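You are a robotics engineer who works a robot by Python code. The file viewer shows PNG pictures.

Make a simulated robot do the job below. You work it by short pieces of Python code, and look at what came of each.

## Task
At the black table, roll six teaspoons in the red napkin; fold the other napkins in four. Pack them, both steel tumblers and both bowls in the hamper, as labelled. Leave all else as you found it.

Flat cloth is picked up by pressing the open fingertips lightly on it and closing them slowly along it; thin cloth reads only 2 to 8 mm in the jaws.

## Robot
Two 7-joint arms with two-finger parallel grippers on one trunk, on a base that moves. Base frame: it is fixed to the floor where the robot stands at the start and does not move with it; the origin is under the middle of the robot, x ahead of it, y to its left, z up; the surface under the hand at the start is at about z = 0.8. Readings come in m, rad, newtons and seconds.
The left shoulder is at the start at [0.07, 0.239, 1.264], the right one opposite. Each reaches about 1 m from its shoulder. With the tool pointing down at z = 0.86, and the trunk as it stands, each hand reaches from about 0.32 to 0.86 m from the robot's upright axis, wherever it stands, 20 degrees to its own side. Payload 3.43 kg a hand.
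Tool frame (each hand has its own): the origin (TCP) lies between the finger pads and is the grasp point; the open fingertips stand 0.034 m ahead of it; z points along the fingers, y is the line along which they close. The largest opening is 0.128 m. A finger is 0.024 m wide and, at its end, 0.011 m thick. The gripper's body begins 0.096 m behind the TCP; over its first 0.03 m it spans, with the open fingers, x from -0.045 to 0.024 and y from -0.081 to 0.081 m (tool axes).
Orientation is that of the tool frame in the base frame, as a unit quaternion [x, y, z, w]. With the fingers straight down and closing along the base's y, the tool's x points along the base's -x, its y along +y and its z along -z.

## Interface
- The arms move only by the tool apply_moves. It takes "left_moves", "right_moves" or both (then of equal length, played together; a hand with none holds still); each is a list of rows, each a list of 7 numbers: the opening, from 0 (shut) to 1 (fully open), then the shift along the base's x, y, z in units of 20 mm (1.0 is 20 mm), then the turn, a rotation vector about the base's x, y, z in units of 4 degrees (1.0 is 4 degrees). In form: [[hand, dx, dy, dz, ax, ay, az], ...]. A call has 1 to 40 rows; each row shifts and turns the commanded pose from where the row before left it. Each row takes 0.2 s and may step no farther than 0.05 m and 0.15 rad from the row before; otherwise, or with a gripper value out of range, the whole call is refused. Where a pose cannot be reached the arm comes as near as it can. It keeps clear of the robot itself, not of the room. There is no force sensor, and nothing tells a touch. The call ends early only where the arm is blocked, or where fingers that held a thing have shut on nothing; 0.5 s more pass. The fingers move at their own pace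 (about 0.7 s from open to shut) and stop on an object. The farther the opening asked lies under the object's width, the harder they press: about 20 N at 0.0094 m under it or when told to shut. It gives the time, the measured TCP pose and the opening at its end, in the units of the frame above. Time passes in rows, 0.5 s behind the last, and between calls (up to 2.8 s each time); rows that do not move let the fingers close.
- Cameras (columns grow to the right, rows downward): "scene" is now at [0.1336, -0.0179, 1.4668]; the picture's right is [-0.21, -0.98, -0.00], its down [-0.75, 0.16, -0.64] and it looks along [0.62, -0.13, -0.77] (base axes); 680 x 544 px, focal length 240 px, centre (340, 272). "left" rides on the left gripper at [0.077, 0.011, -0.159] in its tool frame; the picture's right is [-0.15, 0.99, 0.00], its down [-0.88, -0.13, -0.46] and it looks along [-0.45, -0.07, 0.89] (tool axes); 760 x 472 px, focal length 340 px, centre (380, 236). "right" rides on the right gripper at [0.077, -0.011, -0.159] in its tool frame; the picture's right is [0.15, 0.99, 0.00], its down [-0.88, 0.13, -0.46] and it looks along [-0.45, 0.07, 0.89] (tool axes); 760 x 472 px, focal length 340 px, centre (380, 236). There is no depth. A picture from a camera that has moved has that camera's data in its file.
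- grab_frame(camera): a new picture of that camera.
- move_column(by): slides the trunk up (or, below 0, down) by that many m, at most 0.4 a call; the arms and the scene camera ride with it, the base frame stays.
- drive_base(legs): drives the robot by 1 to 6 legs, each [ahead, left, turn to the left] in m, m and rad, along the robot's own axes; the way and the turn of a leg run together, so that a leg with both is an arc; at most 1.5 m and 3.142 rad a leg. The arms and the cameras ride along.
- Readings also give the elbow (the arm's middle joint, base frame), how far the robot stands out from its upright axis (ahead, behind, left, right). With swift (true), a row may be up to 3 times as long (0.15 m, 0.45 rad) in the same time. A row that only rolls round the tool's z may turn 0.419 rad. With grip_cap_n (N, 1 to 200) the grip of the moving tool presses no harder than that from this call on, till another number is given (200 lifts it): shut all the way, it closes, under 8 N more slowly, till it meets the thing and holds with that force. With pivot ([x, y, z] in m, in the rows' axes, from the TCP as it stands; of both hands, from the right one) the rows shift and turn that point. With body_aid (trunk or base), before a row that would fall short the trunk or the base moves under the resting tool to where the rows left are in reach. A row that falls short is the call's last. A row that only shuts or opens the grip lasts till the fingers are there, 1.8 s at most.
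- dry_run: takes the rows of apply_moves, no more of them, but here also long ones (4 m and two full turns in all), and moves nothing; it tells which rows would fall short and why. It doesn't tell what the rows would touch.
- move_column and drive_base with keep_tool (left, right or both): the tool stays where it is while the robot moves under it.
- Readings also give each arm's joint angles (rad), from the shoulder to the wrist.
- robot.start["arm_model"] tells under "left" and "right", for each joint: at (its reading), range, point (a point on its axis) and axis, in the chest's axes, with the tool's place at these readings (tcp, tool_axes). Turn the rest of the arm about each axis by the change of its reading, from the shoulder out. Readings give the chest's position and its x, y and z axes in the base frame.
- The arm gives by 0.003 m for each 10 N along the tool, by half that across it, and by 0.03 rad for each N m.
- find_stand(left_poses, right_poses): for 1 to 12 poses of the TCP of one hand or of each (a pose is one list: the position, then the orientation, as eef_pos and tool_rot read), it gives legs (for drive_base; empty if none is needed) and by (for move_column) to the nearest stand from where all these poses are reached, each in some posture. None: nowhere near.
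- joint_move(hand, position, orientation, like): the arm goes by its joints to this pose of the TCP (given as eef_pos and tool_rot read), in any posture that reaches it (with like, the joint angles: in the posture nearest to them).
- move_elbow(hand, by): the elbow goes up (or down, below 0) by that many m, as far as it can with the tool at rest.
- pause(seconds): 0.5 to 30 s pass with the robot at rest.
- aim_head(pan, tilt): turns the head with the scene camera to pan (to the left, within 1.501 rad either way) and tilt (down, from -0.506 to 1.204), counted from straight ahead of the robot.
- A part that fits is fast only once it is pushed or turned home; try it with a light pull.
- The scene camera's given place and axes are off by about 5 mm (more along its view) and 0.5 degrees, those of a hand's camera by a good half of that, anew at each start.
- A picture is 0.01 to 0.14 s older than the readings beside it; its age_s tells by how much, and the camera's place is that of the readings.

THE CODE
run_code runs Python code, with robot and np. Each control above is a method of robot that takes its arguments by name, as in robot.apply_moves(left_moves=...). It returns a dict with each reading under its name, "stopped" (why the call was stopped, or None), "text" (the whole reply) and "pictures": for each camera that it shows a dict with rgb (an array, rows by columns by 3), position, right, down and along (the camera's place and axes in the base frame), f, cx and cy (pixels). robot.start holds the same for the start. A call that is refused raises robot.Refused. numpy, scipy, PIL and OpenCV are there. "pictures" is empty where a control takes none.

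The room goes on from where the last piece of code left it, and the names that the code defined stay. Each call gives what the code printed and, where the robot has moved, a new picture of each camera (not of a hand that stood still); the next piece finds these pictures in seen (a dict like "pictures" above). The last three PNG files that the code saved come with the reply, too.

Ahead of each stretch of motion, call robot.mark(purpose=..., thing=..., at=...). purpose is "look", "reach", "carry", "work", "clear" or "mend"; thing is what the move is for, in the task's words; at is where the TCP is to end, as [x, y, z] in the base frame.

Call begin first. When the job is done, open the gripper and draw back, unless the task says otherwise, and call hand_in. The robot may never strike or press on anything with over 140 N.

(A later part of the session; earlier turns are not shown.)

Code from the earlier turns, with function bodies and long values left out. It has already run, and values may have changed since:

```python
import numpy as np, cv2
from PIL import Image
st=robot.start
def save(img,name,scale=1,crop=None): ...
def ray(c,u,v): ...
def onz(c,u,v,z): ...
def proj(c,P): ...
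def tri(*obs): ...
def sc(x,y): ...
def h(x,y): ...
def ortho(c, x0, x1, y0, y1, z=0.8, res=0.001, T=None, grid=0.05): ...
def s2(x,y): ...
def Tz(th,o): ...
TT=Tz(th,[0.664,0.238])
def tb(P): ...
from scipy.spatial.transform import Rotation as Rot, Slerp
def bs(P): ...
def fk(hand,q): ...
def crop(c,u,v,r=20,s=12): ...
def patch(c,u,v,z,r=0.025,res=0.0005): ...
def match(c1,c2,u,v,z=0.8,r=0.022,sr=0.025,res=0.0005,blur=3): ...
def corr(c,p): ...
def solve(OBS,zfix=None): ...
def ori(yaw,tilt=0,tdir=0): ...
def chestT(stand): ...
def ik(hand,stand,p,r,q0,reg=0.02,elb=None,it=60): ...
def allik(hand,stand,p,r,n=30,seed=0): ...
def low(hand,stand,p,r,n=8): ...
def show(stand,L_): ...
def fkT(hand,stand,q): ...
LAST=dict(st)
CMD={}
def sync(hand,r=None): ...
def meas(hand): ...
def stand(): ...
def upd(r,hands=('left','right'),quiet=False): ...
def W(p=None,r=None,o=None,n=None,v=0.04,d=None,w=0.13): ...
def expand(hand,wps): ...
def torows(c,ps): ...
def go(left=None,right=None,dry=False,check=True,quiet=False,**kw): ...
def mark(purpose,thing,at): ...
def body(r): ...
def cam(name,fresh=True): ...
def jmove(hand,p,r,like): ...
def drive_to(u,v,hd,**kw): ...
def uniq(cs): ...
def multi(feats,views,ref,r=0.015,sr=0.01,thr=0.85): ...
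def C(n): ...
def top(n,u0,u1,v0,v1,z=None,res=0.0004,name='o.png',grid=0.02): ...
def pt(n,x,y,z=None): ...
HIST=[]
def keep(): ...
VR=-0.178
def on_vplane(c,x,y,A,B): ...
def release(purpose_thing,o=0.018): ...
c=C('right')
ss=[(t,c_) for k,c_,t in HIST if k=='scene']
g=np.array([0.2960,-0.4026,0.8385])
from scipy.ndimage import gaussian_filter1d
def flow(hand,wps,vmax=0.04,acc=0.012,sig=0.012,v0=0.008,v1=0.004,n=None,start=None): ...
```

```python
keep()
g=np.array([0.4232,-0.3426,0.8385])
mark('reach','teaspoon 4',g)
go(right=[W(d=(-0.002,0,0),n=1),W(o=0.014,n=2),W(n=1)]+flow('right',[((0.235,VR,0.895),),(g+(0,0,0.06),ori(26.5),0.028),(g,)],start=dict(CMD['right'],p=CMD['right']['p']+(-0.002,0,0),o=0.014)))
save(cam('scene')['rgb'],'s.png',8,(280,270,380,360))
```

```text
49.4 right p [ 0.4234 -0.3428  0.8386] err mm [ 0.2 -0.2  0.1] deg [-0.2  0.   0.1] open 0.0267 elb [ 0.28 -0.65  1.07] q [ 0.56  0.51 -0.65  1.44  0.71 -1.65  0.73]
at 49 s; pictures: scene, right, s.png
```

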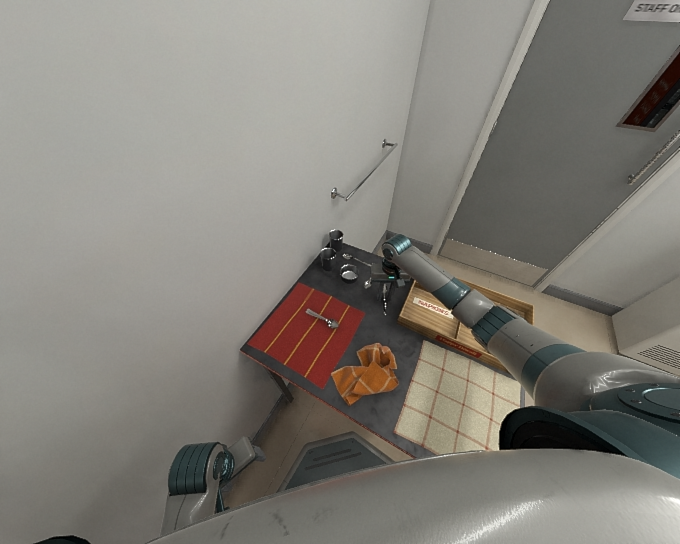

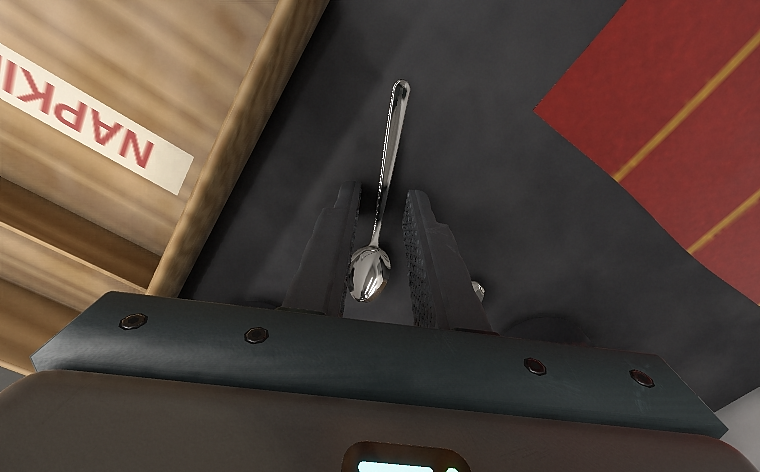

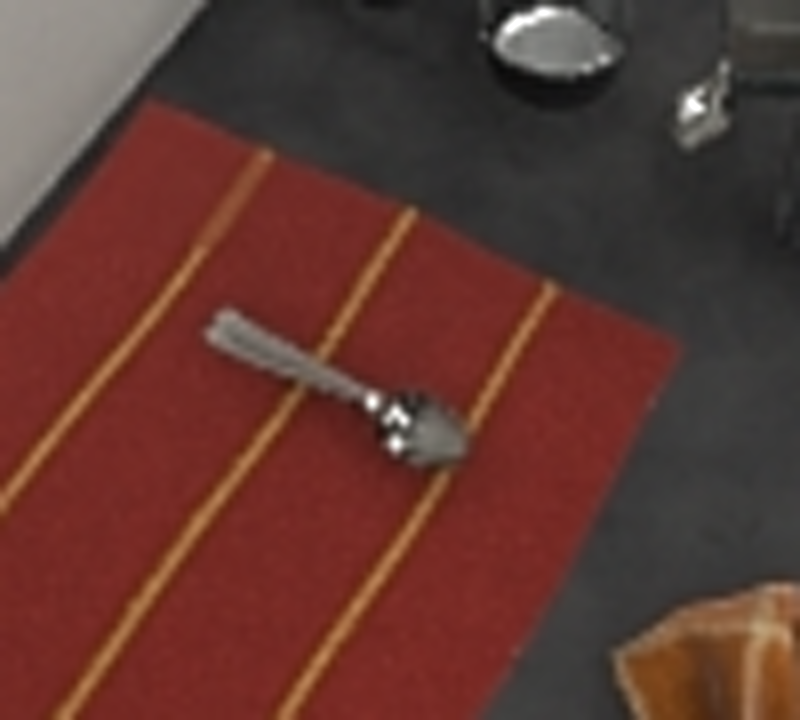

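```python
keep()
go(right=[W(o=0.0,n=2),W(n=2)])
VL=-0.137;UL=0.208
mark('carry','teaspoon 4',(UL,VL,0.8415))
go(right=flow('right',[(g+(-0.01,0.005,0.055),),((UL,VL,0.888),ori(90)),((UL,VL,0.8415),)]))
```

```text
51.2 right p [ 0.4231 -0.3427  0.8381] err mm [-0.1 -0.1 -0.4] deg [-0.1  0.1  0.1] open 0.0053 elb [ 0.28 -0.65  1.07] q [ 0.56  0.51 -0.65  1.44  0.71 -1.65  0.73]
54.9 right p [ 0.2076 -0.137   0.8413] err mm [-0.4 -0.  -0.2] deg [-0.   0.3  0.1] open 0.0053 elb [ 0.23 -0.48  1.08] q [ 0.75  0.13 -1.08  1.35  0.7  -1.64  0.12]
at 55 s; pictures: scene, right
```

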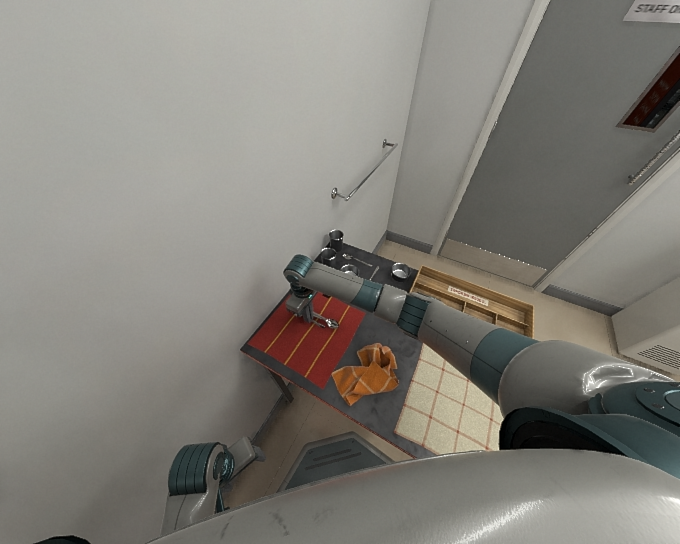

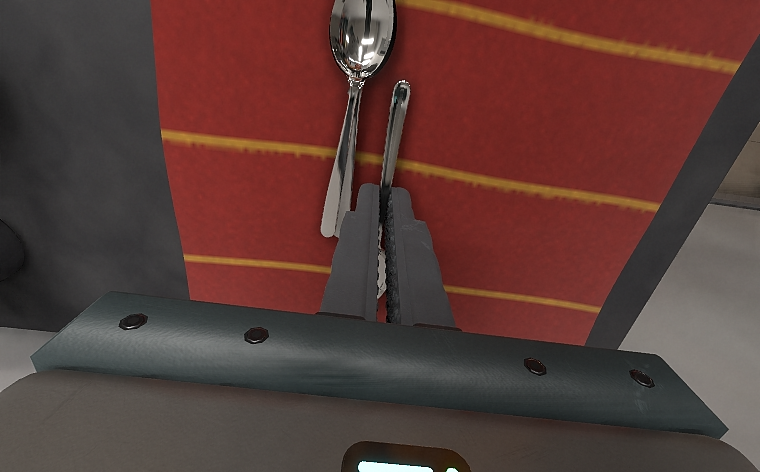

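```python
keep()
def letgo(o=0.013): 
    w=[W(o=o,n=2),W(n=1)];return w,dict(CMD['right'],o=o)
g=np.array([0.501,-0.2578,0.8385])
mark('reach','teaspoon 5',g)
w,s0=letgo()
go(right=w+flow('right',[((UL,VL,0.90),),((0.40,-0.25,0.915),ori(155)),(g+(0,0,0.06),ori(182),0.028),(g,)],start=s0))
save(cam('scene')['rgb'],'s.png',8,(280,270,380,360))
```

```text
60.2 right p [ 0.5009 -0.2575  0.8383] err mm [-0.1  0.3 -0.2] deg [0.4 0.  0.1] open 0.0282 elb [ 0.34 -0.54  1.17] q [ 0.99  0.43 -1.21  0.89  1.1  -1.32 -2.03]
at 60 s; pictures: scene, right, s.png
```

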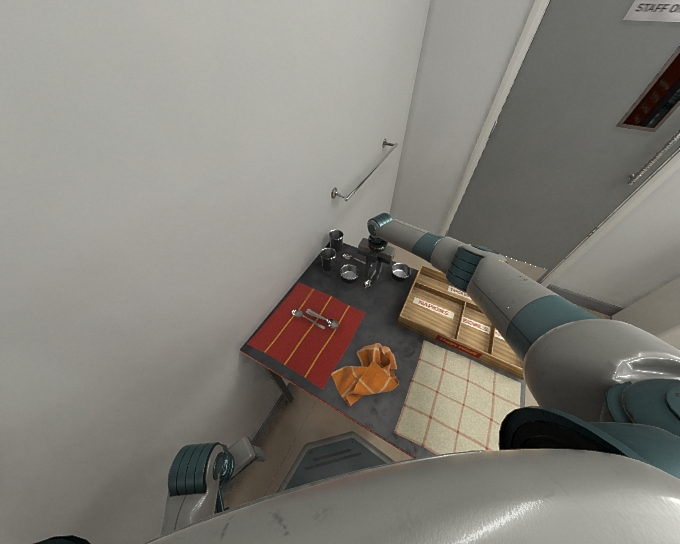

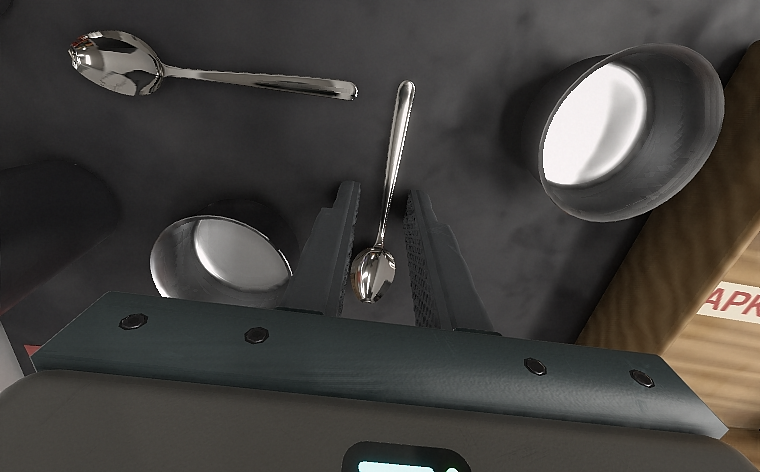

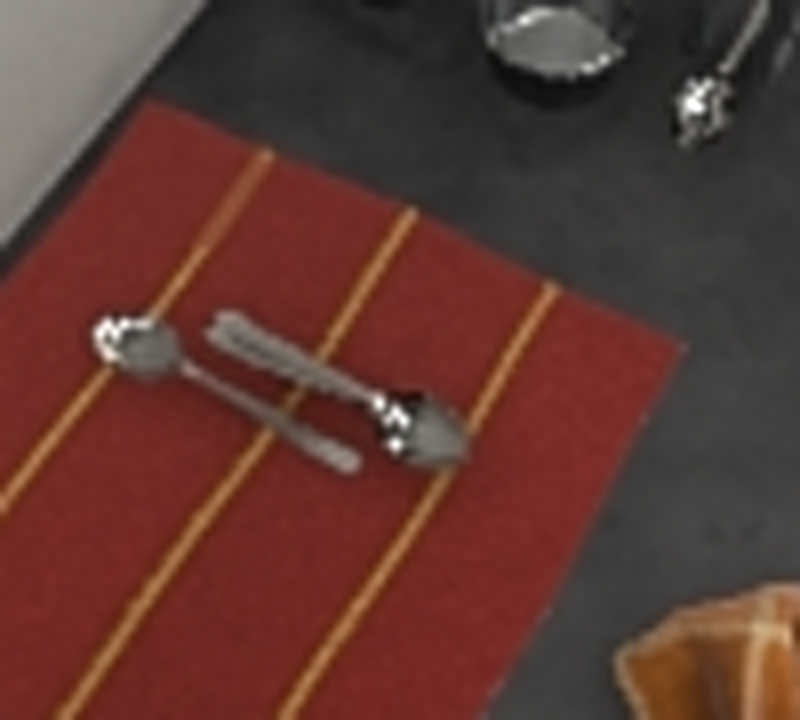

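```python
keep();c=C('right')
e2=pt(c,357,91,0.805);t2=pt(c,70,55,0.812);print('S2',e2,t2,pt(c,165,70,0.812))
print('S3',pt(c,406,81,0.805),pt(c,368,302,0.812))
go(right=[W(d=(0,-0.0015,0),o=0.0,n=2),W(n=2)])
mark('carry','teaspoon 5',(UL,VL,0.849))
go(right=flow('right',[(g+(0,0,0.07),),((0.36,-0.23,0.915),ori(140)),((UL+0.001,VL,0.895),ori(90)),((UL+0.001,VL,0.849),)]))
```

```text
S2 [ 0.5602 -0.2329  0.805 ] [ 0.5513 -0.0934  0.812 ] [ 0.553  -0.1384  0.812 ]
S3 [ 0.5696 -0.2571  0.805 ] [ 0.4306 -0.2609  0.812 ]
61.5 right p [ 0.5016 -0.2598  0.838 ] err mm [ 0.6 -0.5 -0.5] deg [0.2 0.1 0.1] open 0.0053 elb [ 0.34 -0.54  1.17] q [ 0.99  0.43 -1.21  0.9   1.1  -1.32 -2.04]
66.7 right p [ 0.2096 -0.1373  0.8491] err mm [ 0.6 -0.3  0.1] deg [ 0.1 -0.   0. ] open 0.0053 elb [ 0.23 -0.48  1.08] q [ 0.76  0.14 -1.09  1.37  0.72 -1.65  0.13]
at 67 s; pictures: scene, right
```

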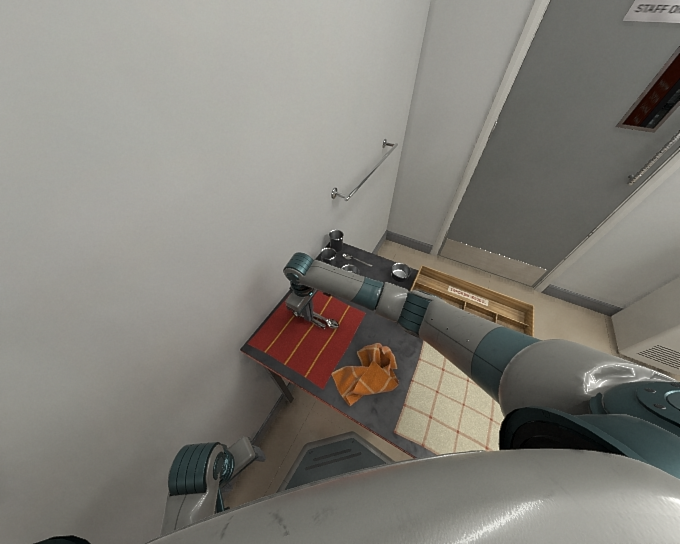

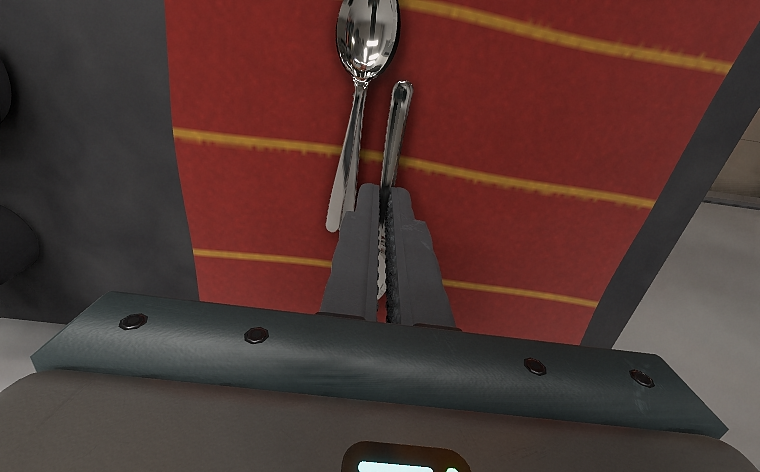

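```python
keep()
def at_tool(P,r,off): return np.array(P,float)-r.apply(off)   # TCP that puts tool point off at P
r6=ori(94,30,94)
g=at_tool((0.5562,-0.168,0.8040),r6,(0.012,0,0.034));print(g)
mark('reach','teaspoon 6',g)
w,s0=letgo()
go(right=w+flow('right',[((UL,VL,0.90),),((0.42,-0.2,0.915),ori(93,20,93)),(g+(0,0,0.06),r6,0.028),(g,)],start=s0))
save(cam('scene')['rgb'],'s.png',8,(280,270,380,360))
```

```text
[ 0.5567 -0.1746  0.8394]
72.2 right p [ 0.5561 -0.1746  0.8397] err mm [-0.6 -0.   0.3] deg [-0.  -0.2 -0.1] open 0.0282 elb [ 0.31 -0.49  1.16] q [ 0.96  0.26 -0.69  0.42  1.21 -1.   -1.12]
at 72 s; pictures: scene, right, s.png
```

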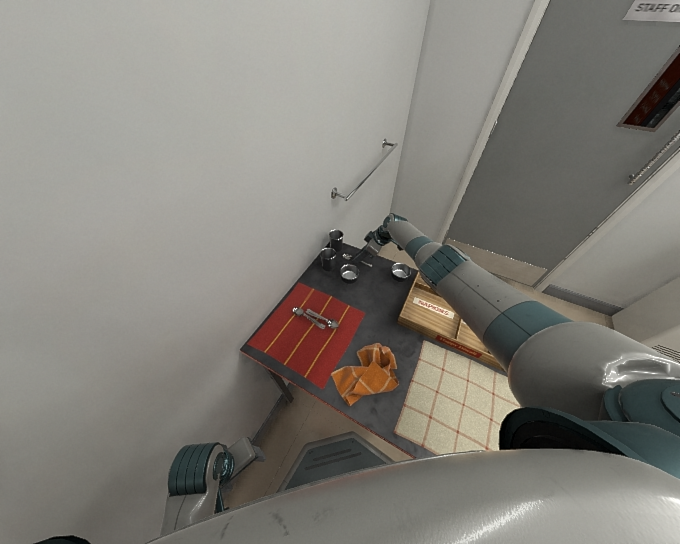

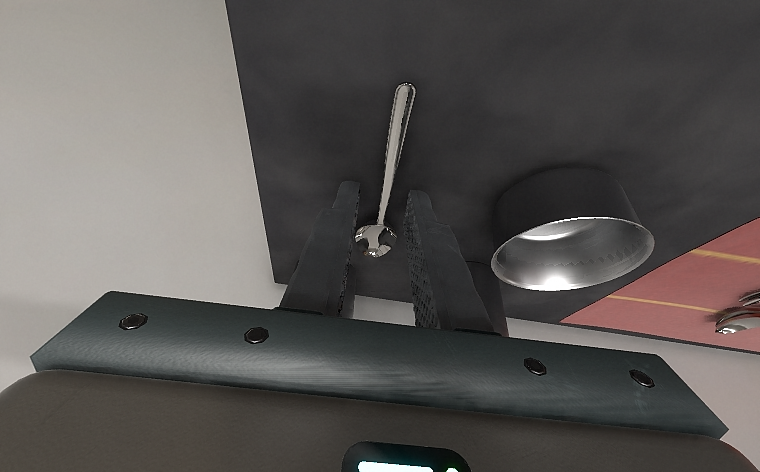

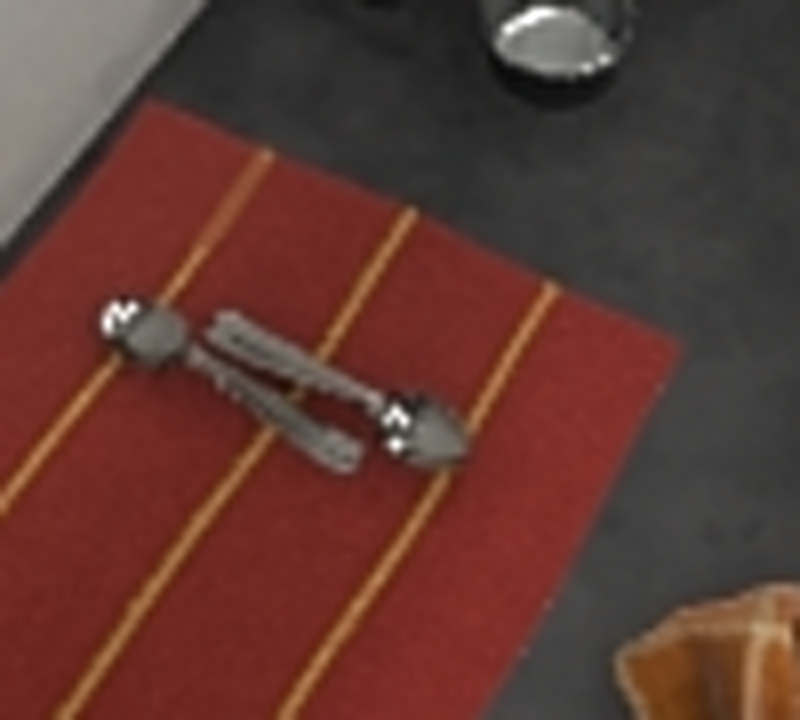

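```python
keep();cs=C('scene')
def sx(x,y): return (280+(x+.5)/8-.5,270+(y+.5)/8-.5)
print('L bowl',pt(cs,*sx(145,332),0.815),'ends',pt(cs,*sx(345,468),0.807),pt(cs,*sx(355,450),0.807),'R bowl',pt(cs,*sx(425,432),0.817))
go(right=[W(o=0.0,n=2),W(n=2)])
r7=ori(86,30,86)
pl=at_tool((0.2125,-0.140,0.8175),r7,(0.012,0,0.034))
mark('carry','teaspoon 6',pl)
go(right=flow('right',[(g+(0,0,0.07),),((0.38,-0.18,0.915),),(pl+(0,0,0.045),r7),(pl,)]))
```

```text
L bowl [ 0.2139 -0.088   0.815 ] ends [ 0.2031 -0.202   0.807 ] [ 0.2127 -0.2013  0.807 ] R bowl [ 0.2309 -0.227   0.817 ]
73.5 right p [ 0.557  -0.1745  0.8398] err mm [0.3 0.1 0.4] deg [-0.1 -0.  -0. ] open 0.0053 elb [ 0.31 -0.48  1.17] q [ 0.97  0.26 -0.69  0.4   1.22 -1.   -1.14]
77.9 right p [ 0.2112 -0.1471  0.8534] err mm [-0.8 -0.5  0.5] deg [-0.1  0.1  0. ] open 0.0053 elb [ 0.21 -0.6   1.03] q [ 0.48  0.33 -0.92  1.72  0.5  -1.23  0.16]
at 78 s; pictures: scene, right
```

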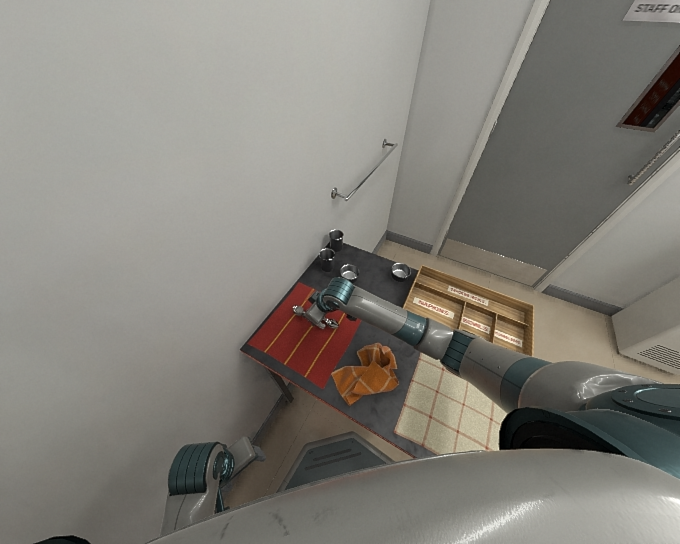

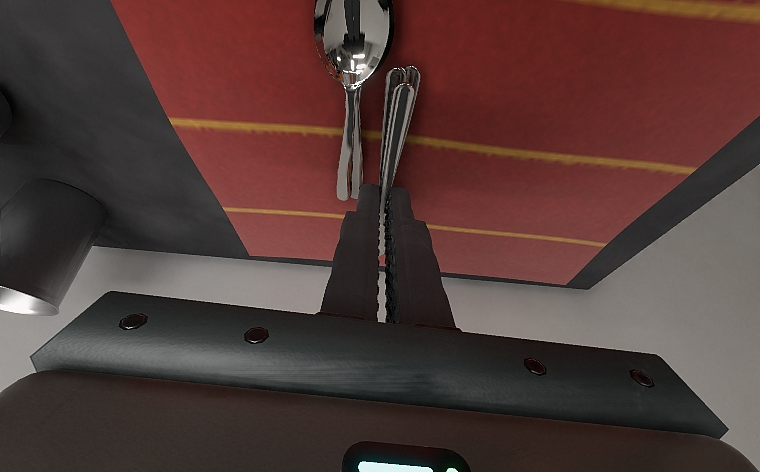

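```python
keep()
def swivel(hand,q):
    _,_,P,_=fk(hand,q);s_,e,w=P[1],P[3],P[5];a=(w-s_)/np.linalg.norm(w-s_)
    d=np.array([0,0,-1.]);d-=a*(a@d);d/=np.linalg.norm(d);o=np.cross(a,d)*(1 if hand=='left' else -1)
    return np.degrees(np.arctan2((e-s_)@o,(e-s_)@d))
def simik(hand,stand_,q,poses):
    out=[]
    for p,r in poses:
        q,e,P=ik(hand,stand_,p,r,q);out.append((q,e,P))
    return out
def lin(a,b,n=12):
    rv=(b[1]*a[1].inv()).as_rotvec()
    return [(np.array(a[0])+(np.array(b[0])-np.array(a[0]))*t,Rot.from_rotvec(rv*t)*a[1]) for t in np.linspace(0,1,n+1)[1:]]
data=[((0.2771,-0.44,0.93),ori(90),[0.46,0.82,-0.8,2.17,0.91,-1.78,0.14]),((0.274,-0.442,0.837),ori(89),[0.36,0.78,-0.87,2.,0.76,-1.6,0.06]),
((0.235,-0.178,0.839),ori(90),[0.72,0.23,-1.07,1.45,0.72,-1.65,0.11]),((0.361,-0.185,0.838),ori(91),[0.82,0.28,-1.,1.17,0.8,-1.54,-0.18]),
((0.235,-0.178,0.849),ori(90),[0.73,0.24,-1.07,1.47,0.73,-1.67,0.11]),((0.322,-0.409,0.838),ori(90),[0.5,0.75,-0.93,1.84,0.83,-1.56,-0.01]),
((0.235,-0.178,0.852),ori(90),[0.72,0.24,-1.05,1.48,0.73,-1.68,0.11]),((0.423,-0.343,0.838),ori(26.5),[0.56,0.51,-0.65,1.44,0.71,-1.65,0.73]),
((0.208,-0.137,0.841),ori(90),[0.75,0.13,-1.08,1.35,0.7,-1.64,0.12]),((0.501,-0.2575,0.838),ori(182),[0.99,0.43,-1.21,0.89,1.1,-1.32,-2.03]),((0.209,-0.137,0.849),ori(90),[0.76,0.14,-1.09,1.37,0.72,-1.65,0.13])]
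for a,b in zip(data[:-1],data[1:]):
    o=simik('right',stand(),a[2],lin(a,b))[-1]
    print(np.round(o[0],2),np.array(b[2]),round(swivel('right',o[0])),round(swivel('right',b[2])))
print(swivel('left',st['left_joint angles']),swivel('left',[1.136,0.279,-0.969,1.503,1.073,-1.969,1.058]))
o=simik('left',(-0.345,-0.615,41.2,0.12),st['left_joint angles'],lin(((0.126,-0.0656,1.148),ori(41)),((0.101,-0.1195,1.1024),ori(44.7))))[-1];print(o[0],swivel('left',o[0]))
```

```text
[ 0.34  0.78 -0.87  2.01  0.76 -1.59  0.08] [ 0.36  0.78 -0.87  2.    0.76 -1.6   0.06] 66 66
[ 0.66  0.21 -1.    1.46  0.66 -1.69  0.07] [ 0.72  0.23 -1.07  1.45  0.72 -1.65  0.11] 45 50
[ 0.81  0.29 -1.02  1.19  0.81 -1.53 -0.16] [ 0.82  0.28 -1.    1.17  0.8  -1.54 -0.18] 55 54
[ 0.7   0.24 -1.05  1.49  0.72 -1.68  0.12] [ 0.73  0.24 -1.07  1.47  0.73 -1.67  0.11] 49 50
[ 0.5   0.77 -0.96  1.86  0.84 -1.54  0.02] [ 0.5   0.75 -0.93  1.84  0.83 -1.56 -0.01] 69 67
[ 0.7   0.24 -1.04  1.49  0.72 -1.69  0.12] [ 0.72  0.24 -1.05  1.48  0.73 -1.68  0.11] 48 49
[ 0.55  0.52 -0.65  1.46  0.71 -1.65  0.75] [ 0.56  0.51 -0.65  1.44  0.71 -1.65  0.73] 49 49
[ 0.73  0.13 -1.08  1.37  0.69 -1.65  0.13] [ 0.75  0.13 -1.08  1.35  0.7  -1.64  0.12] 47 47
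[ 0.99  0.44 -1.25  0.92  1.12 -1.31 -2.01] [ 0.99  0.43 -1.21  0.89  1.1  -1.32 -2.03] 75 73
[ 0.73  0.13 -1.07  1.38  0.69 -1.67  0.13] [ 0.76  0.14 -1.09  1.37  0.72 -1.65  0.13] 46 48
49.7973177174375 54.626479631629536
[ 1.098   0.2461 -0.9082  1.4829  1.0164 -2.0071  1.016 ] 50.593289002344896
at 78 s; pictures: none, as the robot has not moved
```

```python
def predict(hand,wps,q=None,show_=4,stand_=None,start=None):
    old=CMD[hand]
    if start: CMD[hand]=start
    ps=expand(hand,wps);CMD[hand]=old
    o=simik(hand,stand_ or stand(),LAST[hand+'_joint angles'] if q is None else q,[(s_['p'],s_['r']) for s_ in ps])
    for i,((q,e,P),s_) in enumerate(zip(o,ps)):
        if show_ and (i%show_==0 or i==len(o)-1): print(i,np.round(s_['p'],3),'q',np.round(q,2),'e%.3f'%e,'elb',np.round(P[3],2),'wr',np.round(P[5],2))
    E=np.array([P[3] for _,_,P in o]);Wr=np.array([P[5] for _,_,P in o]);Q=np.array([q for q,_,_ in o])
    print(hand,'rows',len(o),'max elbow v %.3f, min elbow z %.3f, max wrist v %.3f, min j6 %.2f, max err %.3f'%(E[:,1].max(),E[:,2].min(),Wr[:,1].max(),Q[:,5].min(),max(e for _,e,_ in o)))
    return o[-1][0],ps[-1]
print(meas('left')[1].as_matrix())
VLH,VRH=-0.072,-0.258
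wl=flow('left',[((-0.13,-0.2,0.86),ori(75,25,0)),((0.02,-0.16,0.90),ori(85,30,0)),((0.2,-0.10,0.90),ori(90,15,0),0.03),((0.315,VLH,0.885),ori(90)),((0.315,VLH,0.86),)])
q1,c1=predict('left',wl)
wl2=flow('left',[((0.315,VLH,0.838),),((0.29,VLH,0.90),ori(90,10,0)),((0.23,VLH,0.905),ori(90,25,0)),((0.16,VLH,0.85),ori(90,40,0))],start=c1)
q2,c2=predict('left',wl2,q1,start=c1)
```

```text
[[-0.3888 -0.9213  0.0092]
 [-0.9212  0.3885 -0.0215]
 [ 0.0162 -0.0168 -0.9997]]
0 [-0.219 -0.221  0.804] q [-0.6   0.09 -0.09  2.35  0.07 -1.72  0.6 ] e0.000 elb [-0.51 -0.4   1.01] wr [-0.23 -0.22  1.04]
4 [-0.117 -0.197  0.863] q [-0.53 -0.   -0.    2.43  0.28 -1.57  0.65] e0.000 elb [-0.47 -0.41  1.  ] wr [-0.22 -0.2   1.08]
8 [ 0.025 -0.158  0.899] q [-0.18 -0.16 -0.06  2.28  0.16 -1.72  0.81] e0.000 elb [-0.31 -0.37  0.96] wr [-0.09 -0.16  1.11]
12 [ 0.17 -0.11  0.9 ] q [ 0.23 -0.27 -0.12  1.81 -0.08 -1.82  0.96] e0.000 elb [-0.15 -0.3   0.99] wr [ 0.1  -0.11  1.12]
16 [ 0.299 -0.076  0.887] q [ 0.69 -0.35 -0.1   1.01 -0.19 -1.71  1.12] e0.000 elb [-0.02 -0.22  1.1 ] wr [ 0.29 -0.08  1.12]
19 [ 0.315 -0.072  0.86 ] q [ 0.78 -0.35 -0.09  0.76 -0.18 -1.59  1.16] e0.000 elb [ 0.   -0.2   1.12] wr [ 0.32 -0.07  1.1 ]
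left rows 20 max elbow v -0.201, min elbow z 0.962, max wrist v -0.072, min j6 -1.82, max err 0.000
0 [ 0.314 -0.072  0.85 ] q [ 0.78 -0.35 -0.08  0.73 -0.18 -1.56  1.16] e0.000 elb [ 0.   -0.2   1.12] wr [ 0.31 -0.07  1.09]
4 [ 0.28  -0.072  0.9  ] q [ 0.54 -0.32 -0.08  1.31 -0.13 -1.71  1.05] e0.000 elb [-0.06 -0.24  1.05] wr [ 0.23 -0.07  1.13]
8 [ 0.191 -0.072  0.874] q [ 0.18 -0.24  0.01  1.76  0.14 -1.5   0.85] e0.000 elb [-0.18 -0.29  0.98] wr [ 0.06 -0.07  1.07]
11 [ 0.16  -0.072  0.85 ] q [ 0.07 -0.2   0.06  1.8   0.29 -1.37  0.76] e0.000 elb [-0.22 -0.31  0.97] wr [ 0.01 -0.07  1.03]
left rows 12 max elbow v -0.200, min elbow z 0.968, max wrist v -0.072, min j6 -1.71, max err 0.000
at 78 s; pictures: none, as the robot has not moved
```

```python
w,s0=letgo()
wr=w+flow('right',[(CMD['right']['p']+(0,-0.015,0.045),),((0.30,VRH-0.005,0.895),ori(90),0.03),((0.315,VRH,0.875),)],start=s0)
wl=flow('left',[((-0.13,-0.2,0.865),ori(75,25,0)),((0.02,-0.16,0.905),ori(85,30,0)),((0.2,-0.10,0.905),ori(90,15,0),0.03),((0.305,VLH,0.89),ori(90)),((0.315,VLH,0.875),)])
mark('reach','red napkin, far edge',(0.315,VRH,0.875))
go(left=wl,right=wr)
```

```text
83.2 left p [ 0.3154 -0.071   0.8747] err mm [ 0.4  1.  -0.3] deg [0.  0.  0.2] open 0.0298 elb [-0.01 -0.18  1.13] q [ 0.81 -0.28 -0.3   0.78  0.03 -1.63  1.26]
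83.2 right p [ 0.3156 -0.2574  0.8754] err mm [0.6 0.6 0.4] deg [-0.1  0.  -0.1] open 0.0282 elb [ 0.29 -0.6   1.09] q [ 0.7   0.44 -0.95  1.61  0.8  -1.71  0.01]
at 83 s; pictures: scene, right, left
```

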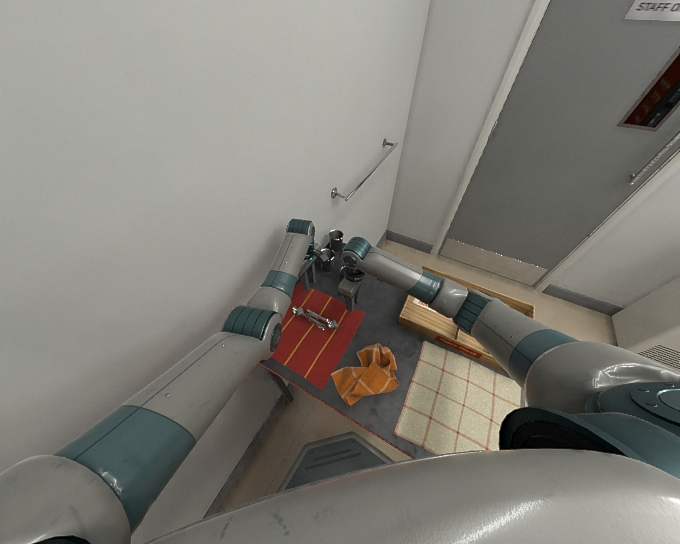

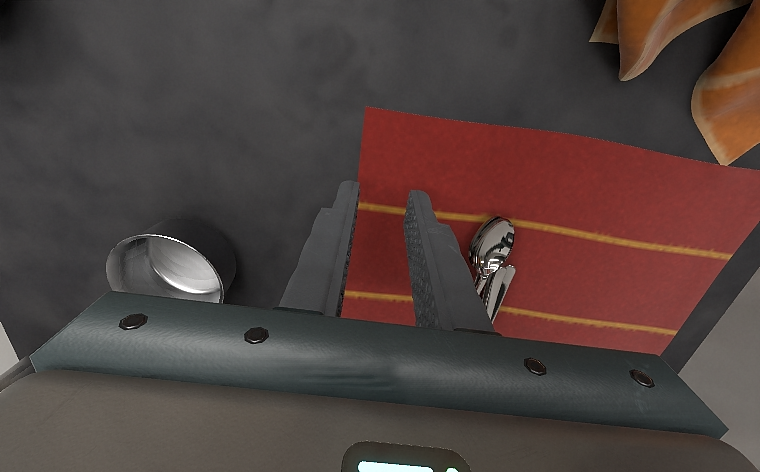

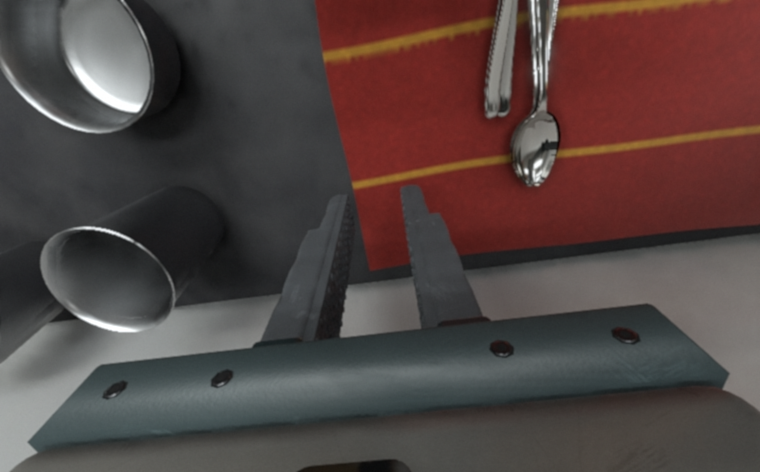

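```python
keep()
a=ortho(C('right'),0.16,0.38,-0.33,-0.12,z=0.804,res=0.0003,T=TT,grid=0.02);b=ortho(C('left'),0.16,0.38,-0.18,0.03,z=0.804,res=0.0003,T=TT,grid=0.02)
Image.fromarray(np.hstack([b,a])).save('o.png')
```

```text
at 83 s; pictures: o.png
```

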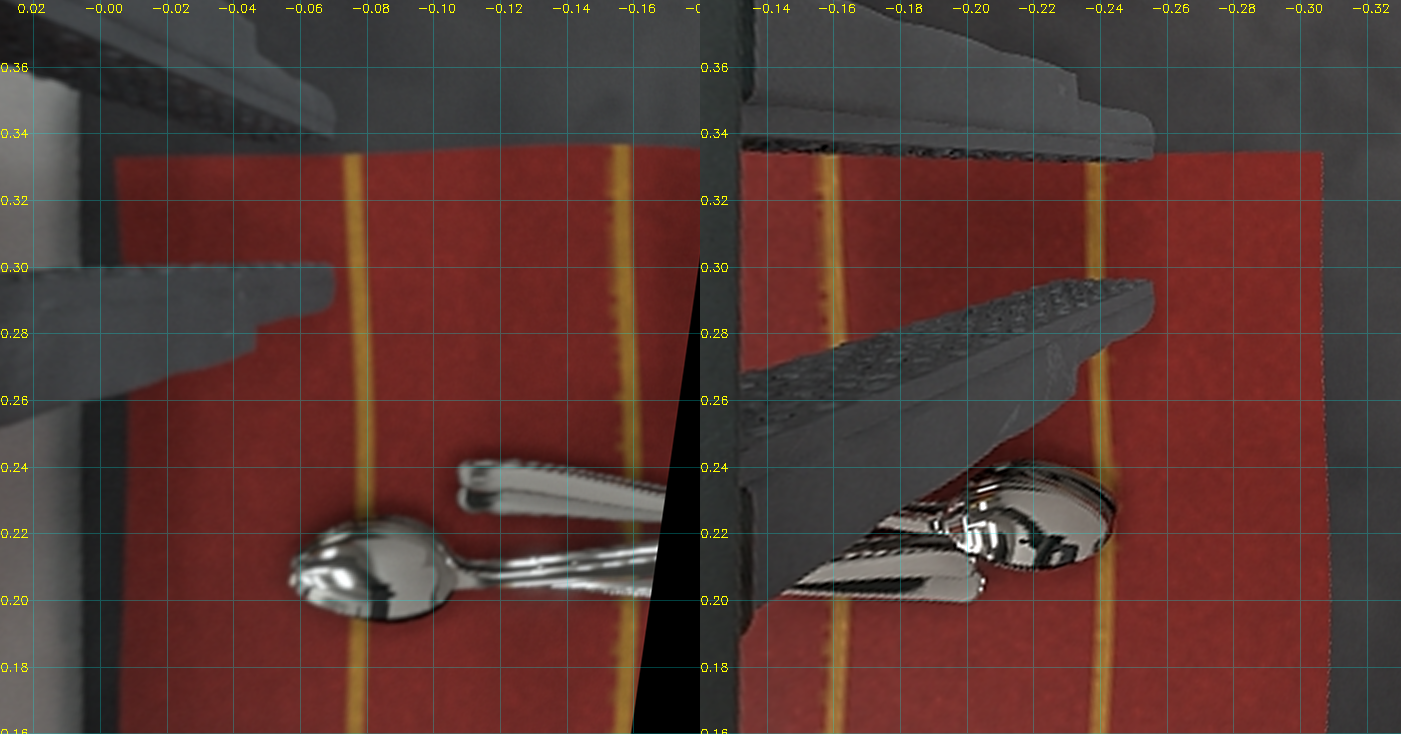

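```python
mark('reach','red napkin, far edge',(0.313,VRH,0.835))
go(left=[W((0.3125,VLH,0.85),o=0.03,n=2),W((0.3125,VLH,0.839),n=2),W((0.3125,VLH,0.835),n=2)],right=[W((0.313,VRH,0.85),o=0.03,n=2),W((0.313,VRH,0.839),n=2),W((0.313,VRH,0.835),n=2)])
```

```text
85.0 left p [ 0.3136 -0.0719  0.8353] err mm [1.1 0.1 0.3] deg [0. 0. 0.] open 0.0298 elb [-0.01 -0.18  1.13] q [ 0.82 -0.28 -0.29  0.65  0.03 -1.5   1.25]
85.0 right p [ 0.3132 -0.258   0.8354] err mm [ 0.2 -0.   0.4] deg [-0.1  0.  -0.1] open 0.0282 elb [ 0.28 -0.6   1.08] q [ 0.66  0.42 -0.97  1.54  0.76 -1.62 -0.02]
at 85 s; pictures: scene, right, left
```

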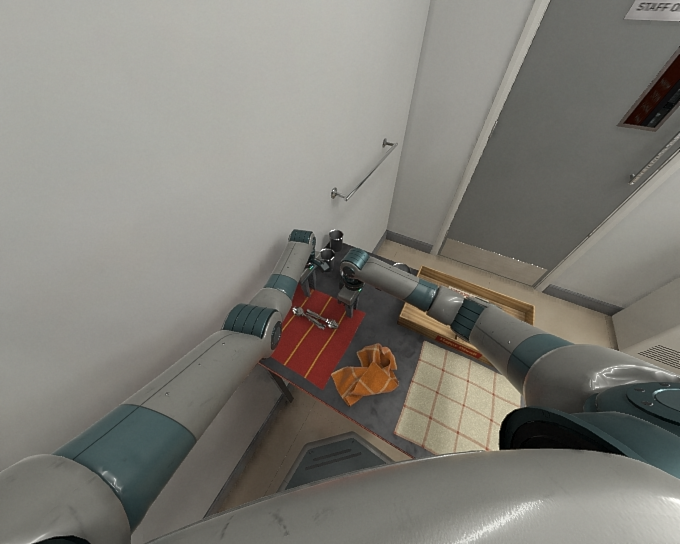

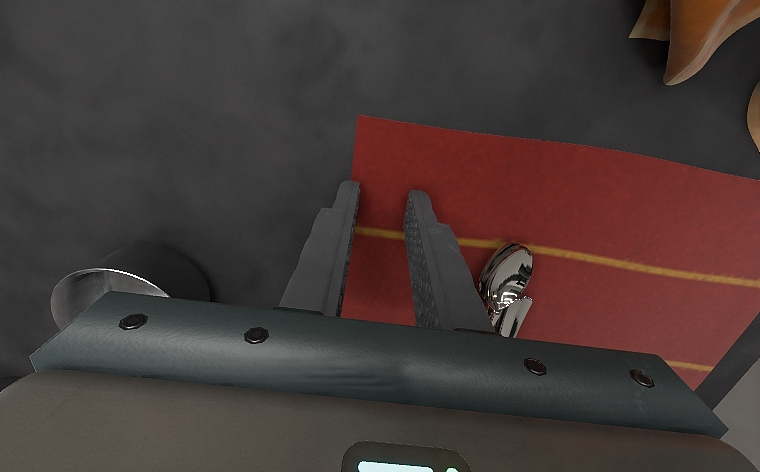

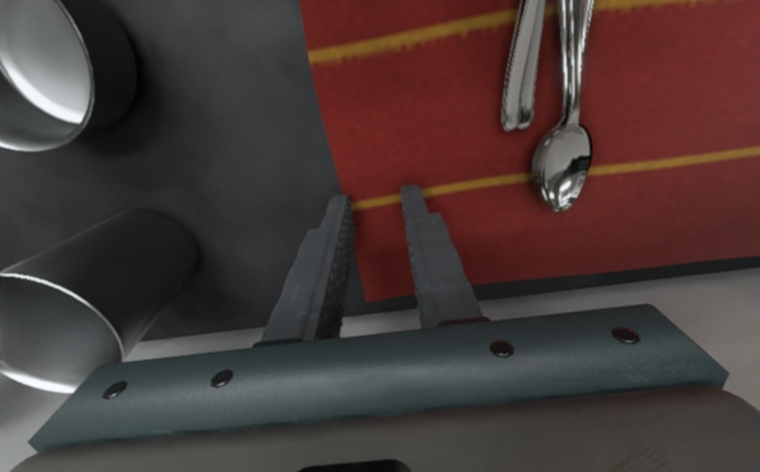

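```python
keep()
go(left=[W(d=(0,0,-0.0022),n=1)],right=[W(d=(0,0,-0.0022),n=1)])
```

```text
85.6 left p [ 0.3135 -0.0718  0.8346] err mm [1.  0.2 1.8] deg [-0.  -0.1  0. ] open 0.0298 elb [-0.01 -0.18  1.13] q [ 0.83 -0.28 -0.29  0.64  0.03 -1.49  1.25]
85.6 right p [ 0.3131 -0.2579  0.8352] err mm [0.1 0.1 2.4] deg [-0.  -0.1 -0.1] open 0.0282 elb [ 0.28 -0.6   1.08] q [ 0.66  0.42 -0.97  1.53  0.76 -1.62 -0.02]
at 86 s; pictures: scene
```

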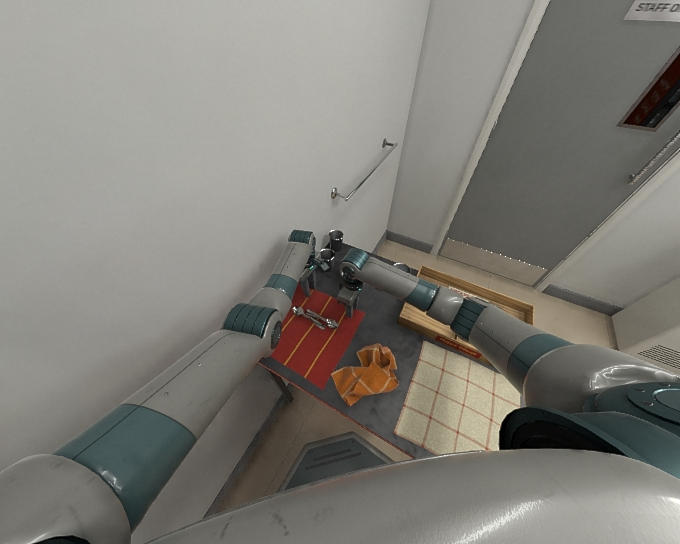

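```python
ZT=0.8005
w=lambda:[W(d=(0,0,0.0007),n=1),W(o=0.0,n=6),W(n=2)]
go(left=w(),right=w())
for n in ('left','right'): save(cam(n)['rgb'],n[0]+'.png',3,(230,60,560,340))
```

```text
106.9 left p [ 0.3133 -0.0717  0.8347] err mm [0.8 0.3 1.2] deg [-0.  -0.1  0. ] open 0.0019 elb [-0.01 -0.18  1.13] q [ 0.82 -0.28 -0.29  0.65  0.03 -1.5   1.25]
106.9 right p [ 0.3131 -0.258   0.8352] err mm [ 0.1 -0.   1.7] deg [ 0.  -0.3 -0.1] open 0.0019 elb [ 0.28 -0.6   1.08] q [ 0.66  0.42 -0.97  1.54  0.75 -1.62 -0.02]
at 107 s; pictures: scene, right, left, l.png, r.png
```

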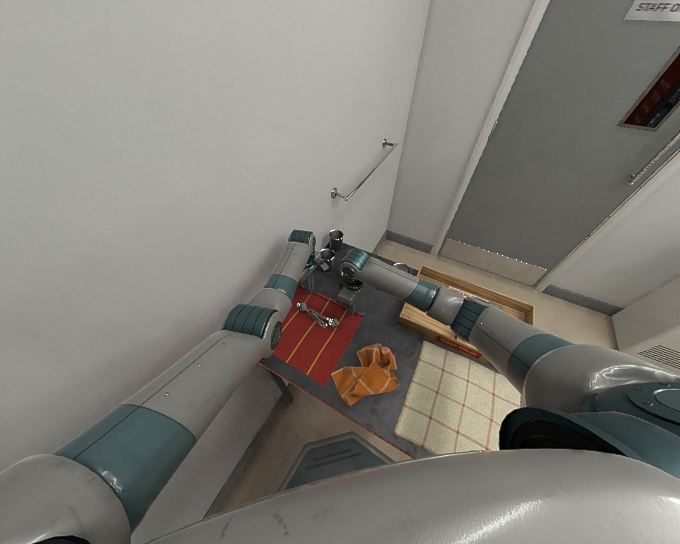

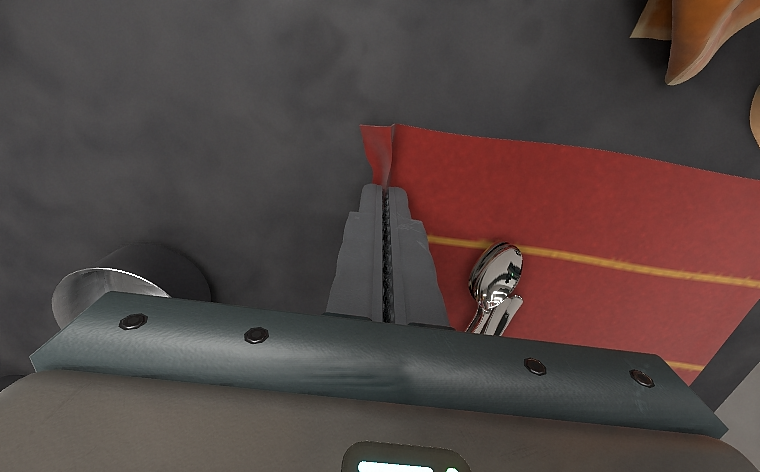

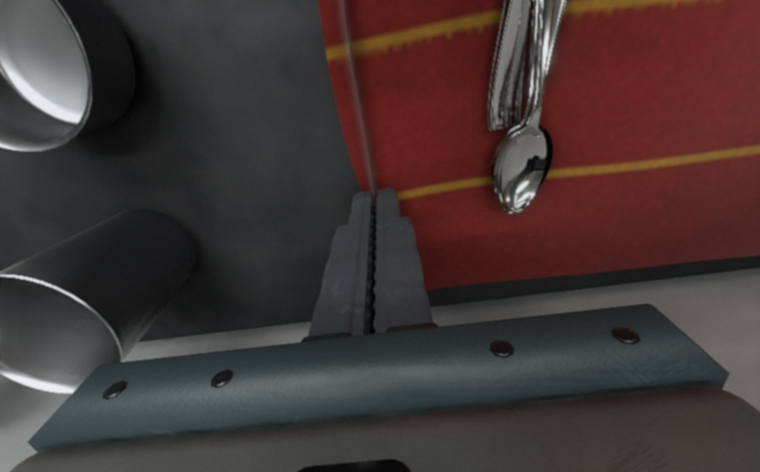

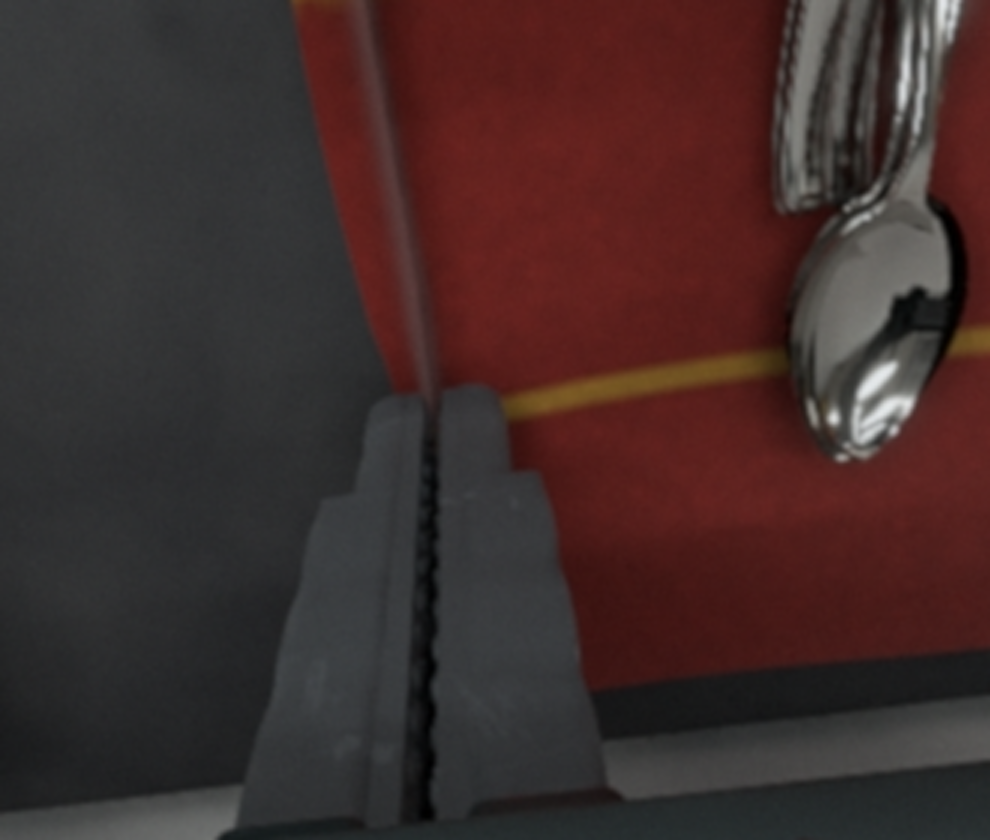

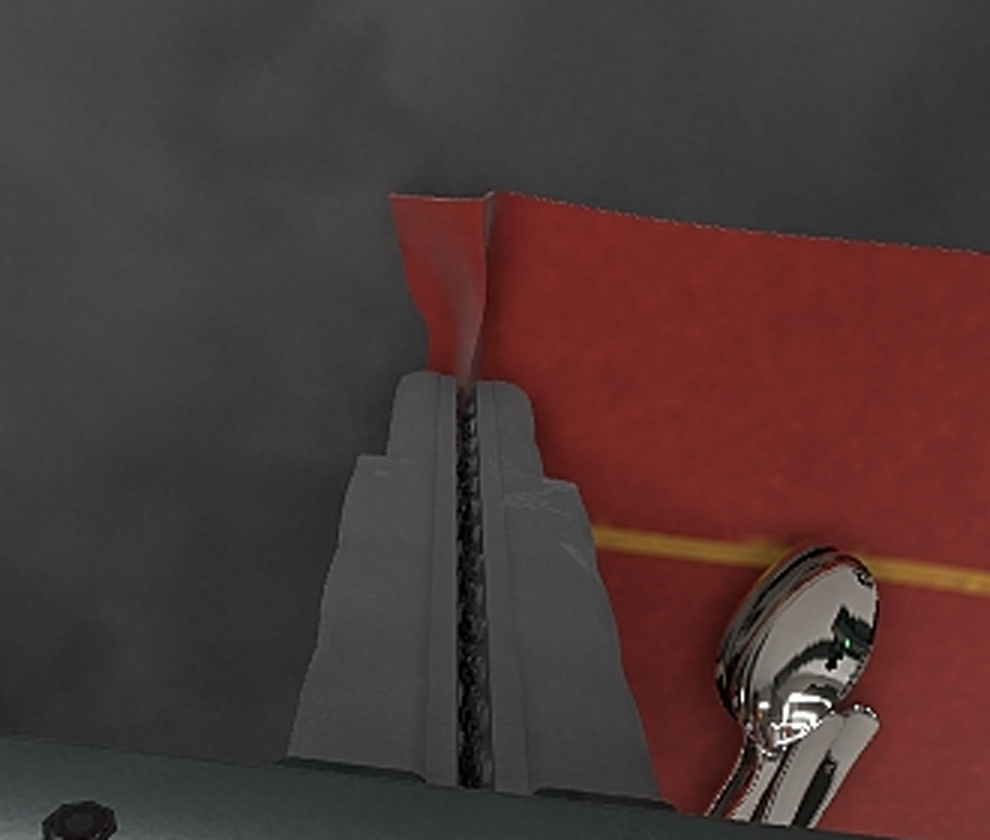

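```python
keep()
def tip(P,r): return at_tool(P,r,(0,0,0.034))
def arc(hand,v,pts,yaw=90,**kw):
    return flow(hand,[(tip((u,v,z),ori(yaw,t,0)),ori(yaw,t,0)) for u,z,t in pts],**kw)
pts=[(0.307,0.835,5),(0.283,0.86,15),(0.248,0.862,25),(0.215,0.845,35),(0.198,0.824,40)]
wl=arc('left',VLH,pts,vmax=0.02,sig=0.008,n=16);wr=arc('right',VRH,pts,vmax=0.02,sig=0.008,n=16)
predict('left',wl,show_=0);predict('right',wr,show_=0)
mark('work','red napkin, first fold over the teaspoons',wr[-1]['p'])
go(left=wl,right=wr)
```

```text
left rows 16 max elbow v -0.180, min elbow z 0.963, max wrist v -0.072, min j6 -1.67, max err 0.000
right rows 16 max elbow v -0.514, min elbow z 1.049, max wrist v -0.258, min j6 -2.01, max err 0.000
111.3 left p [ 0.1761 -0.0714  0.8504] err mm [-0.   0.6  0.4] deg [-0.2 -0.1 -0. ] open 0.0019 elb [-0.26 -0.25  0.96] q [ 0.12 -0.03 -0.15  1.75  0.36 -1.28  1.  ]
111.3 right p [ 0.1758 -0.2574  0.8504] err mm [-0.3  0.6  0.4] deg [ 0.  -0.1 -0.1] open 0.0019 elb [ 0.23 -0.53  1.06] q [ 0.68  0.23 -1.56  1.81  0.11 -2.01  0.58]
at 111 s; pictures: scene, right, left
```

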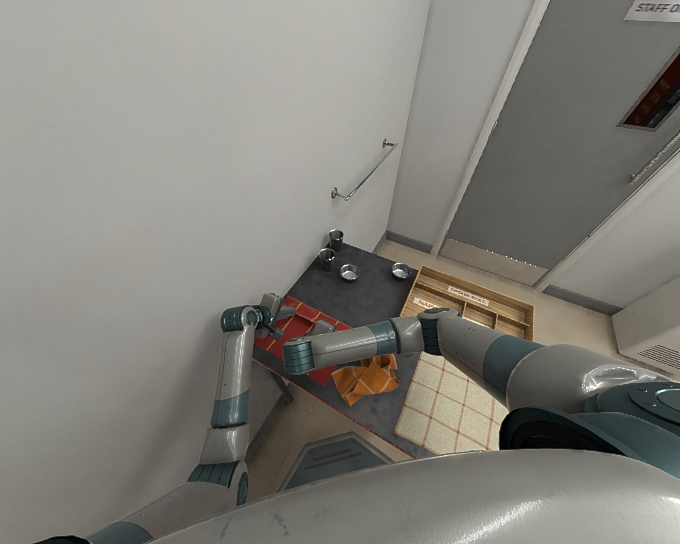

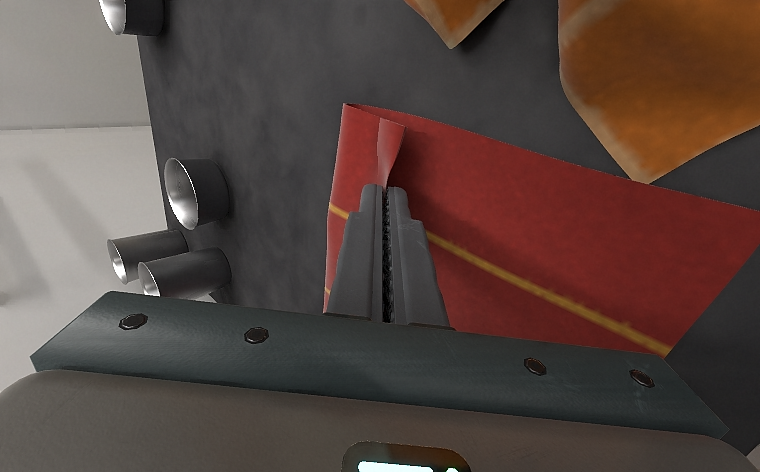

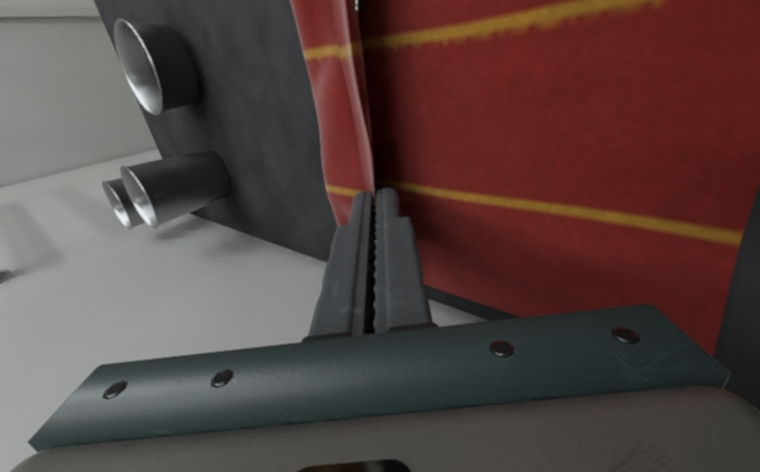

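```python
keep()
save(seen['left']['rgb'],'l.png',4,(260,0,480,240))
save(seen['right']['rgb'],'r.png',4,(280,80,500,320))
save(seen['scene']['rgb'],'s.png',8,(250,280,380,380))
c=C('left');print(pt(c,357,5,0.806),pt(c,366,45,0.801),pt(c,305,55,0.815))
c=C('right');print(pt(c,343,104,0.808),pt(c,378,120,0.82),pt(c,405,125,0.825),pt(c,330,205,0.815))
```

```text
[ 0.2088 -0.1771  0.806 ] [ 0.211  -0.1588  0.801 ] [ 0.2479 -0.1595  0.815 ]
[ 0.2563 -0.3042  0.808 ] [ 0.2144 -0.3027  0.82  ] [ 0.1913 -0.305   0.825 ] [ 0.2532 -0.2332  0.815 ]
at 111 s; pictures: l.png, r.png, s.png
```

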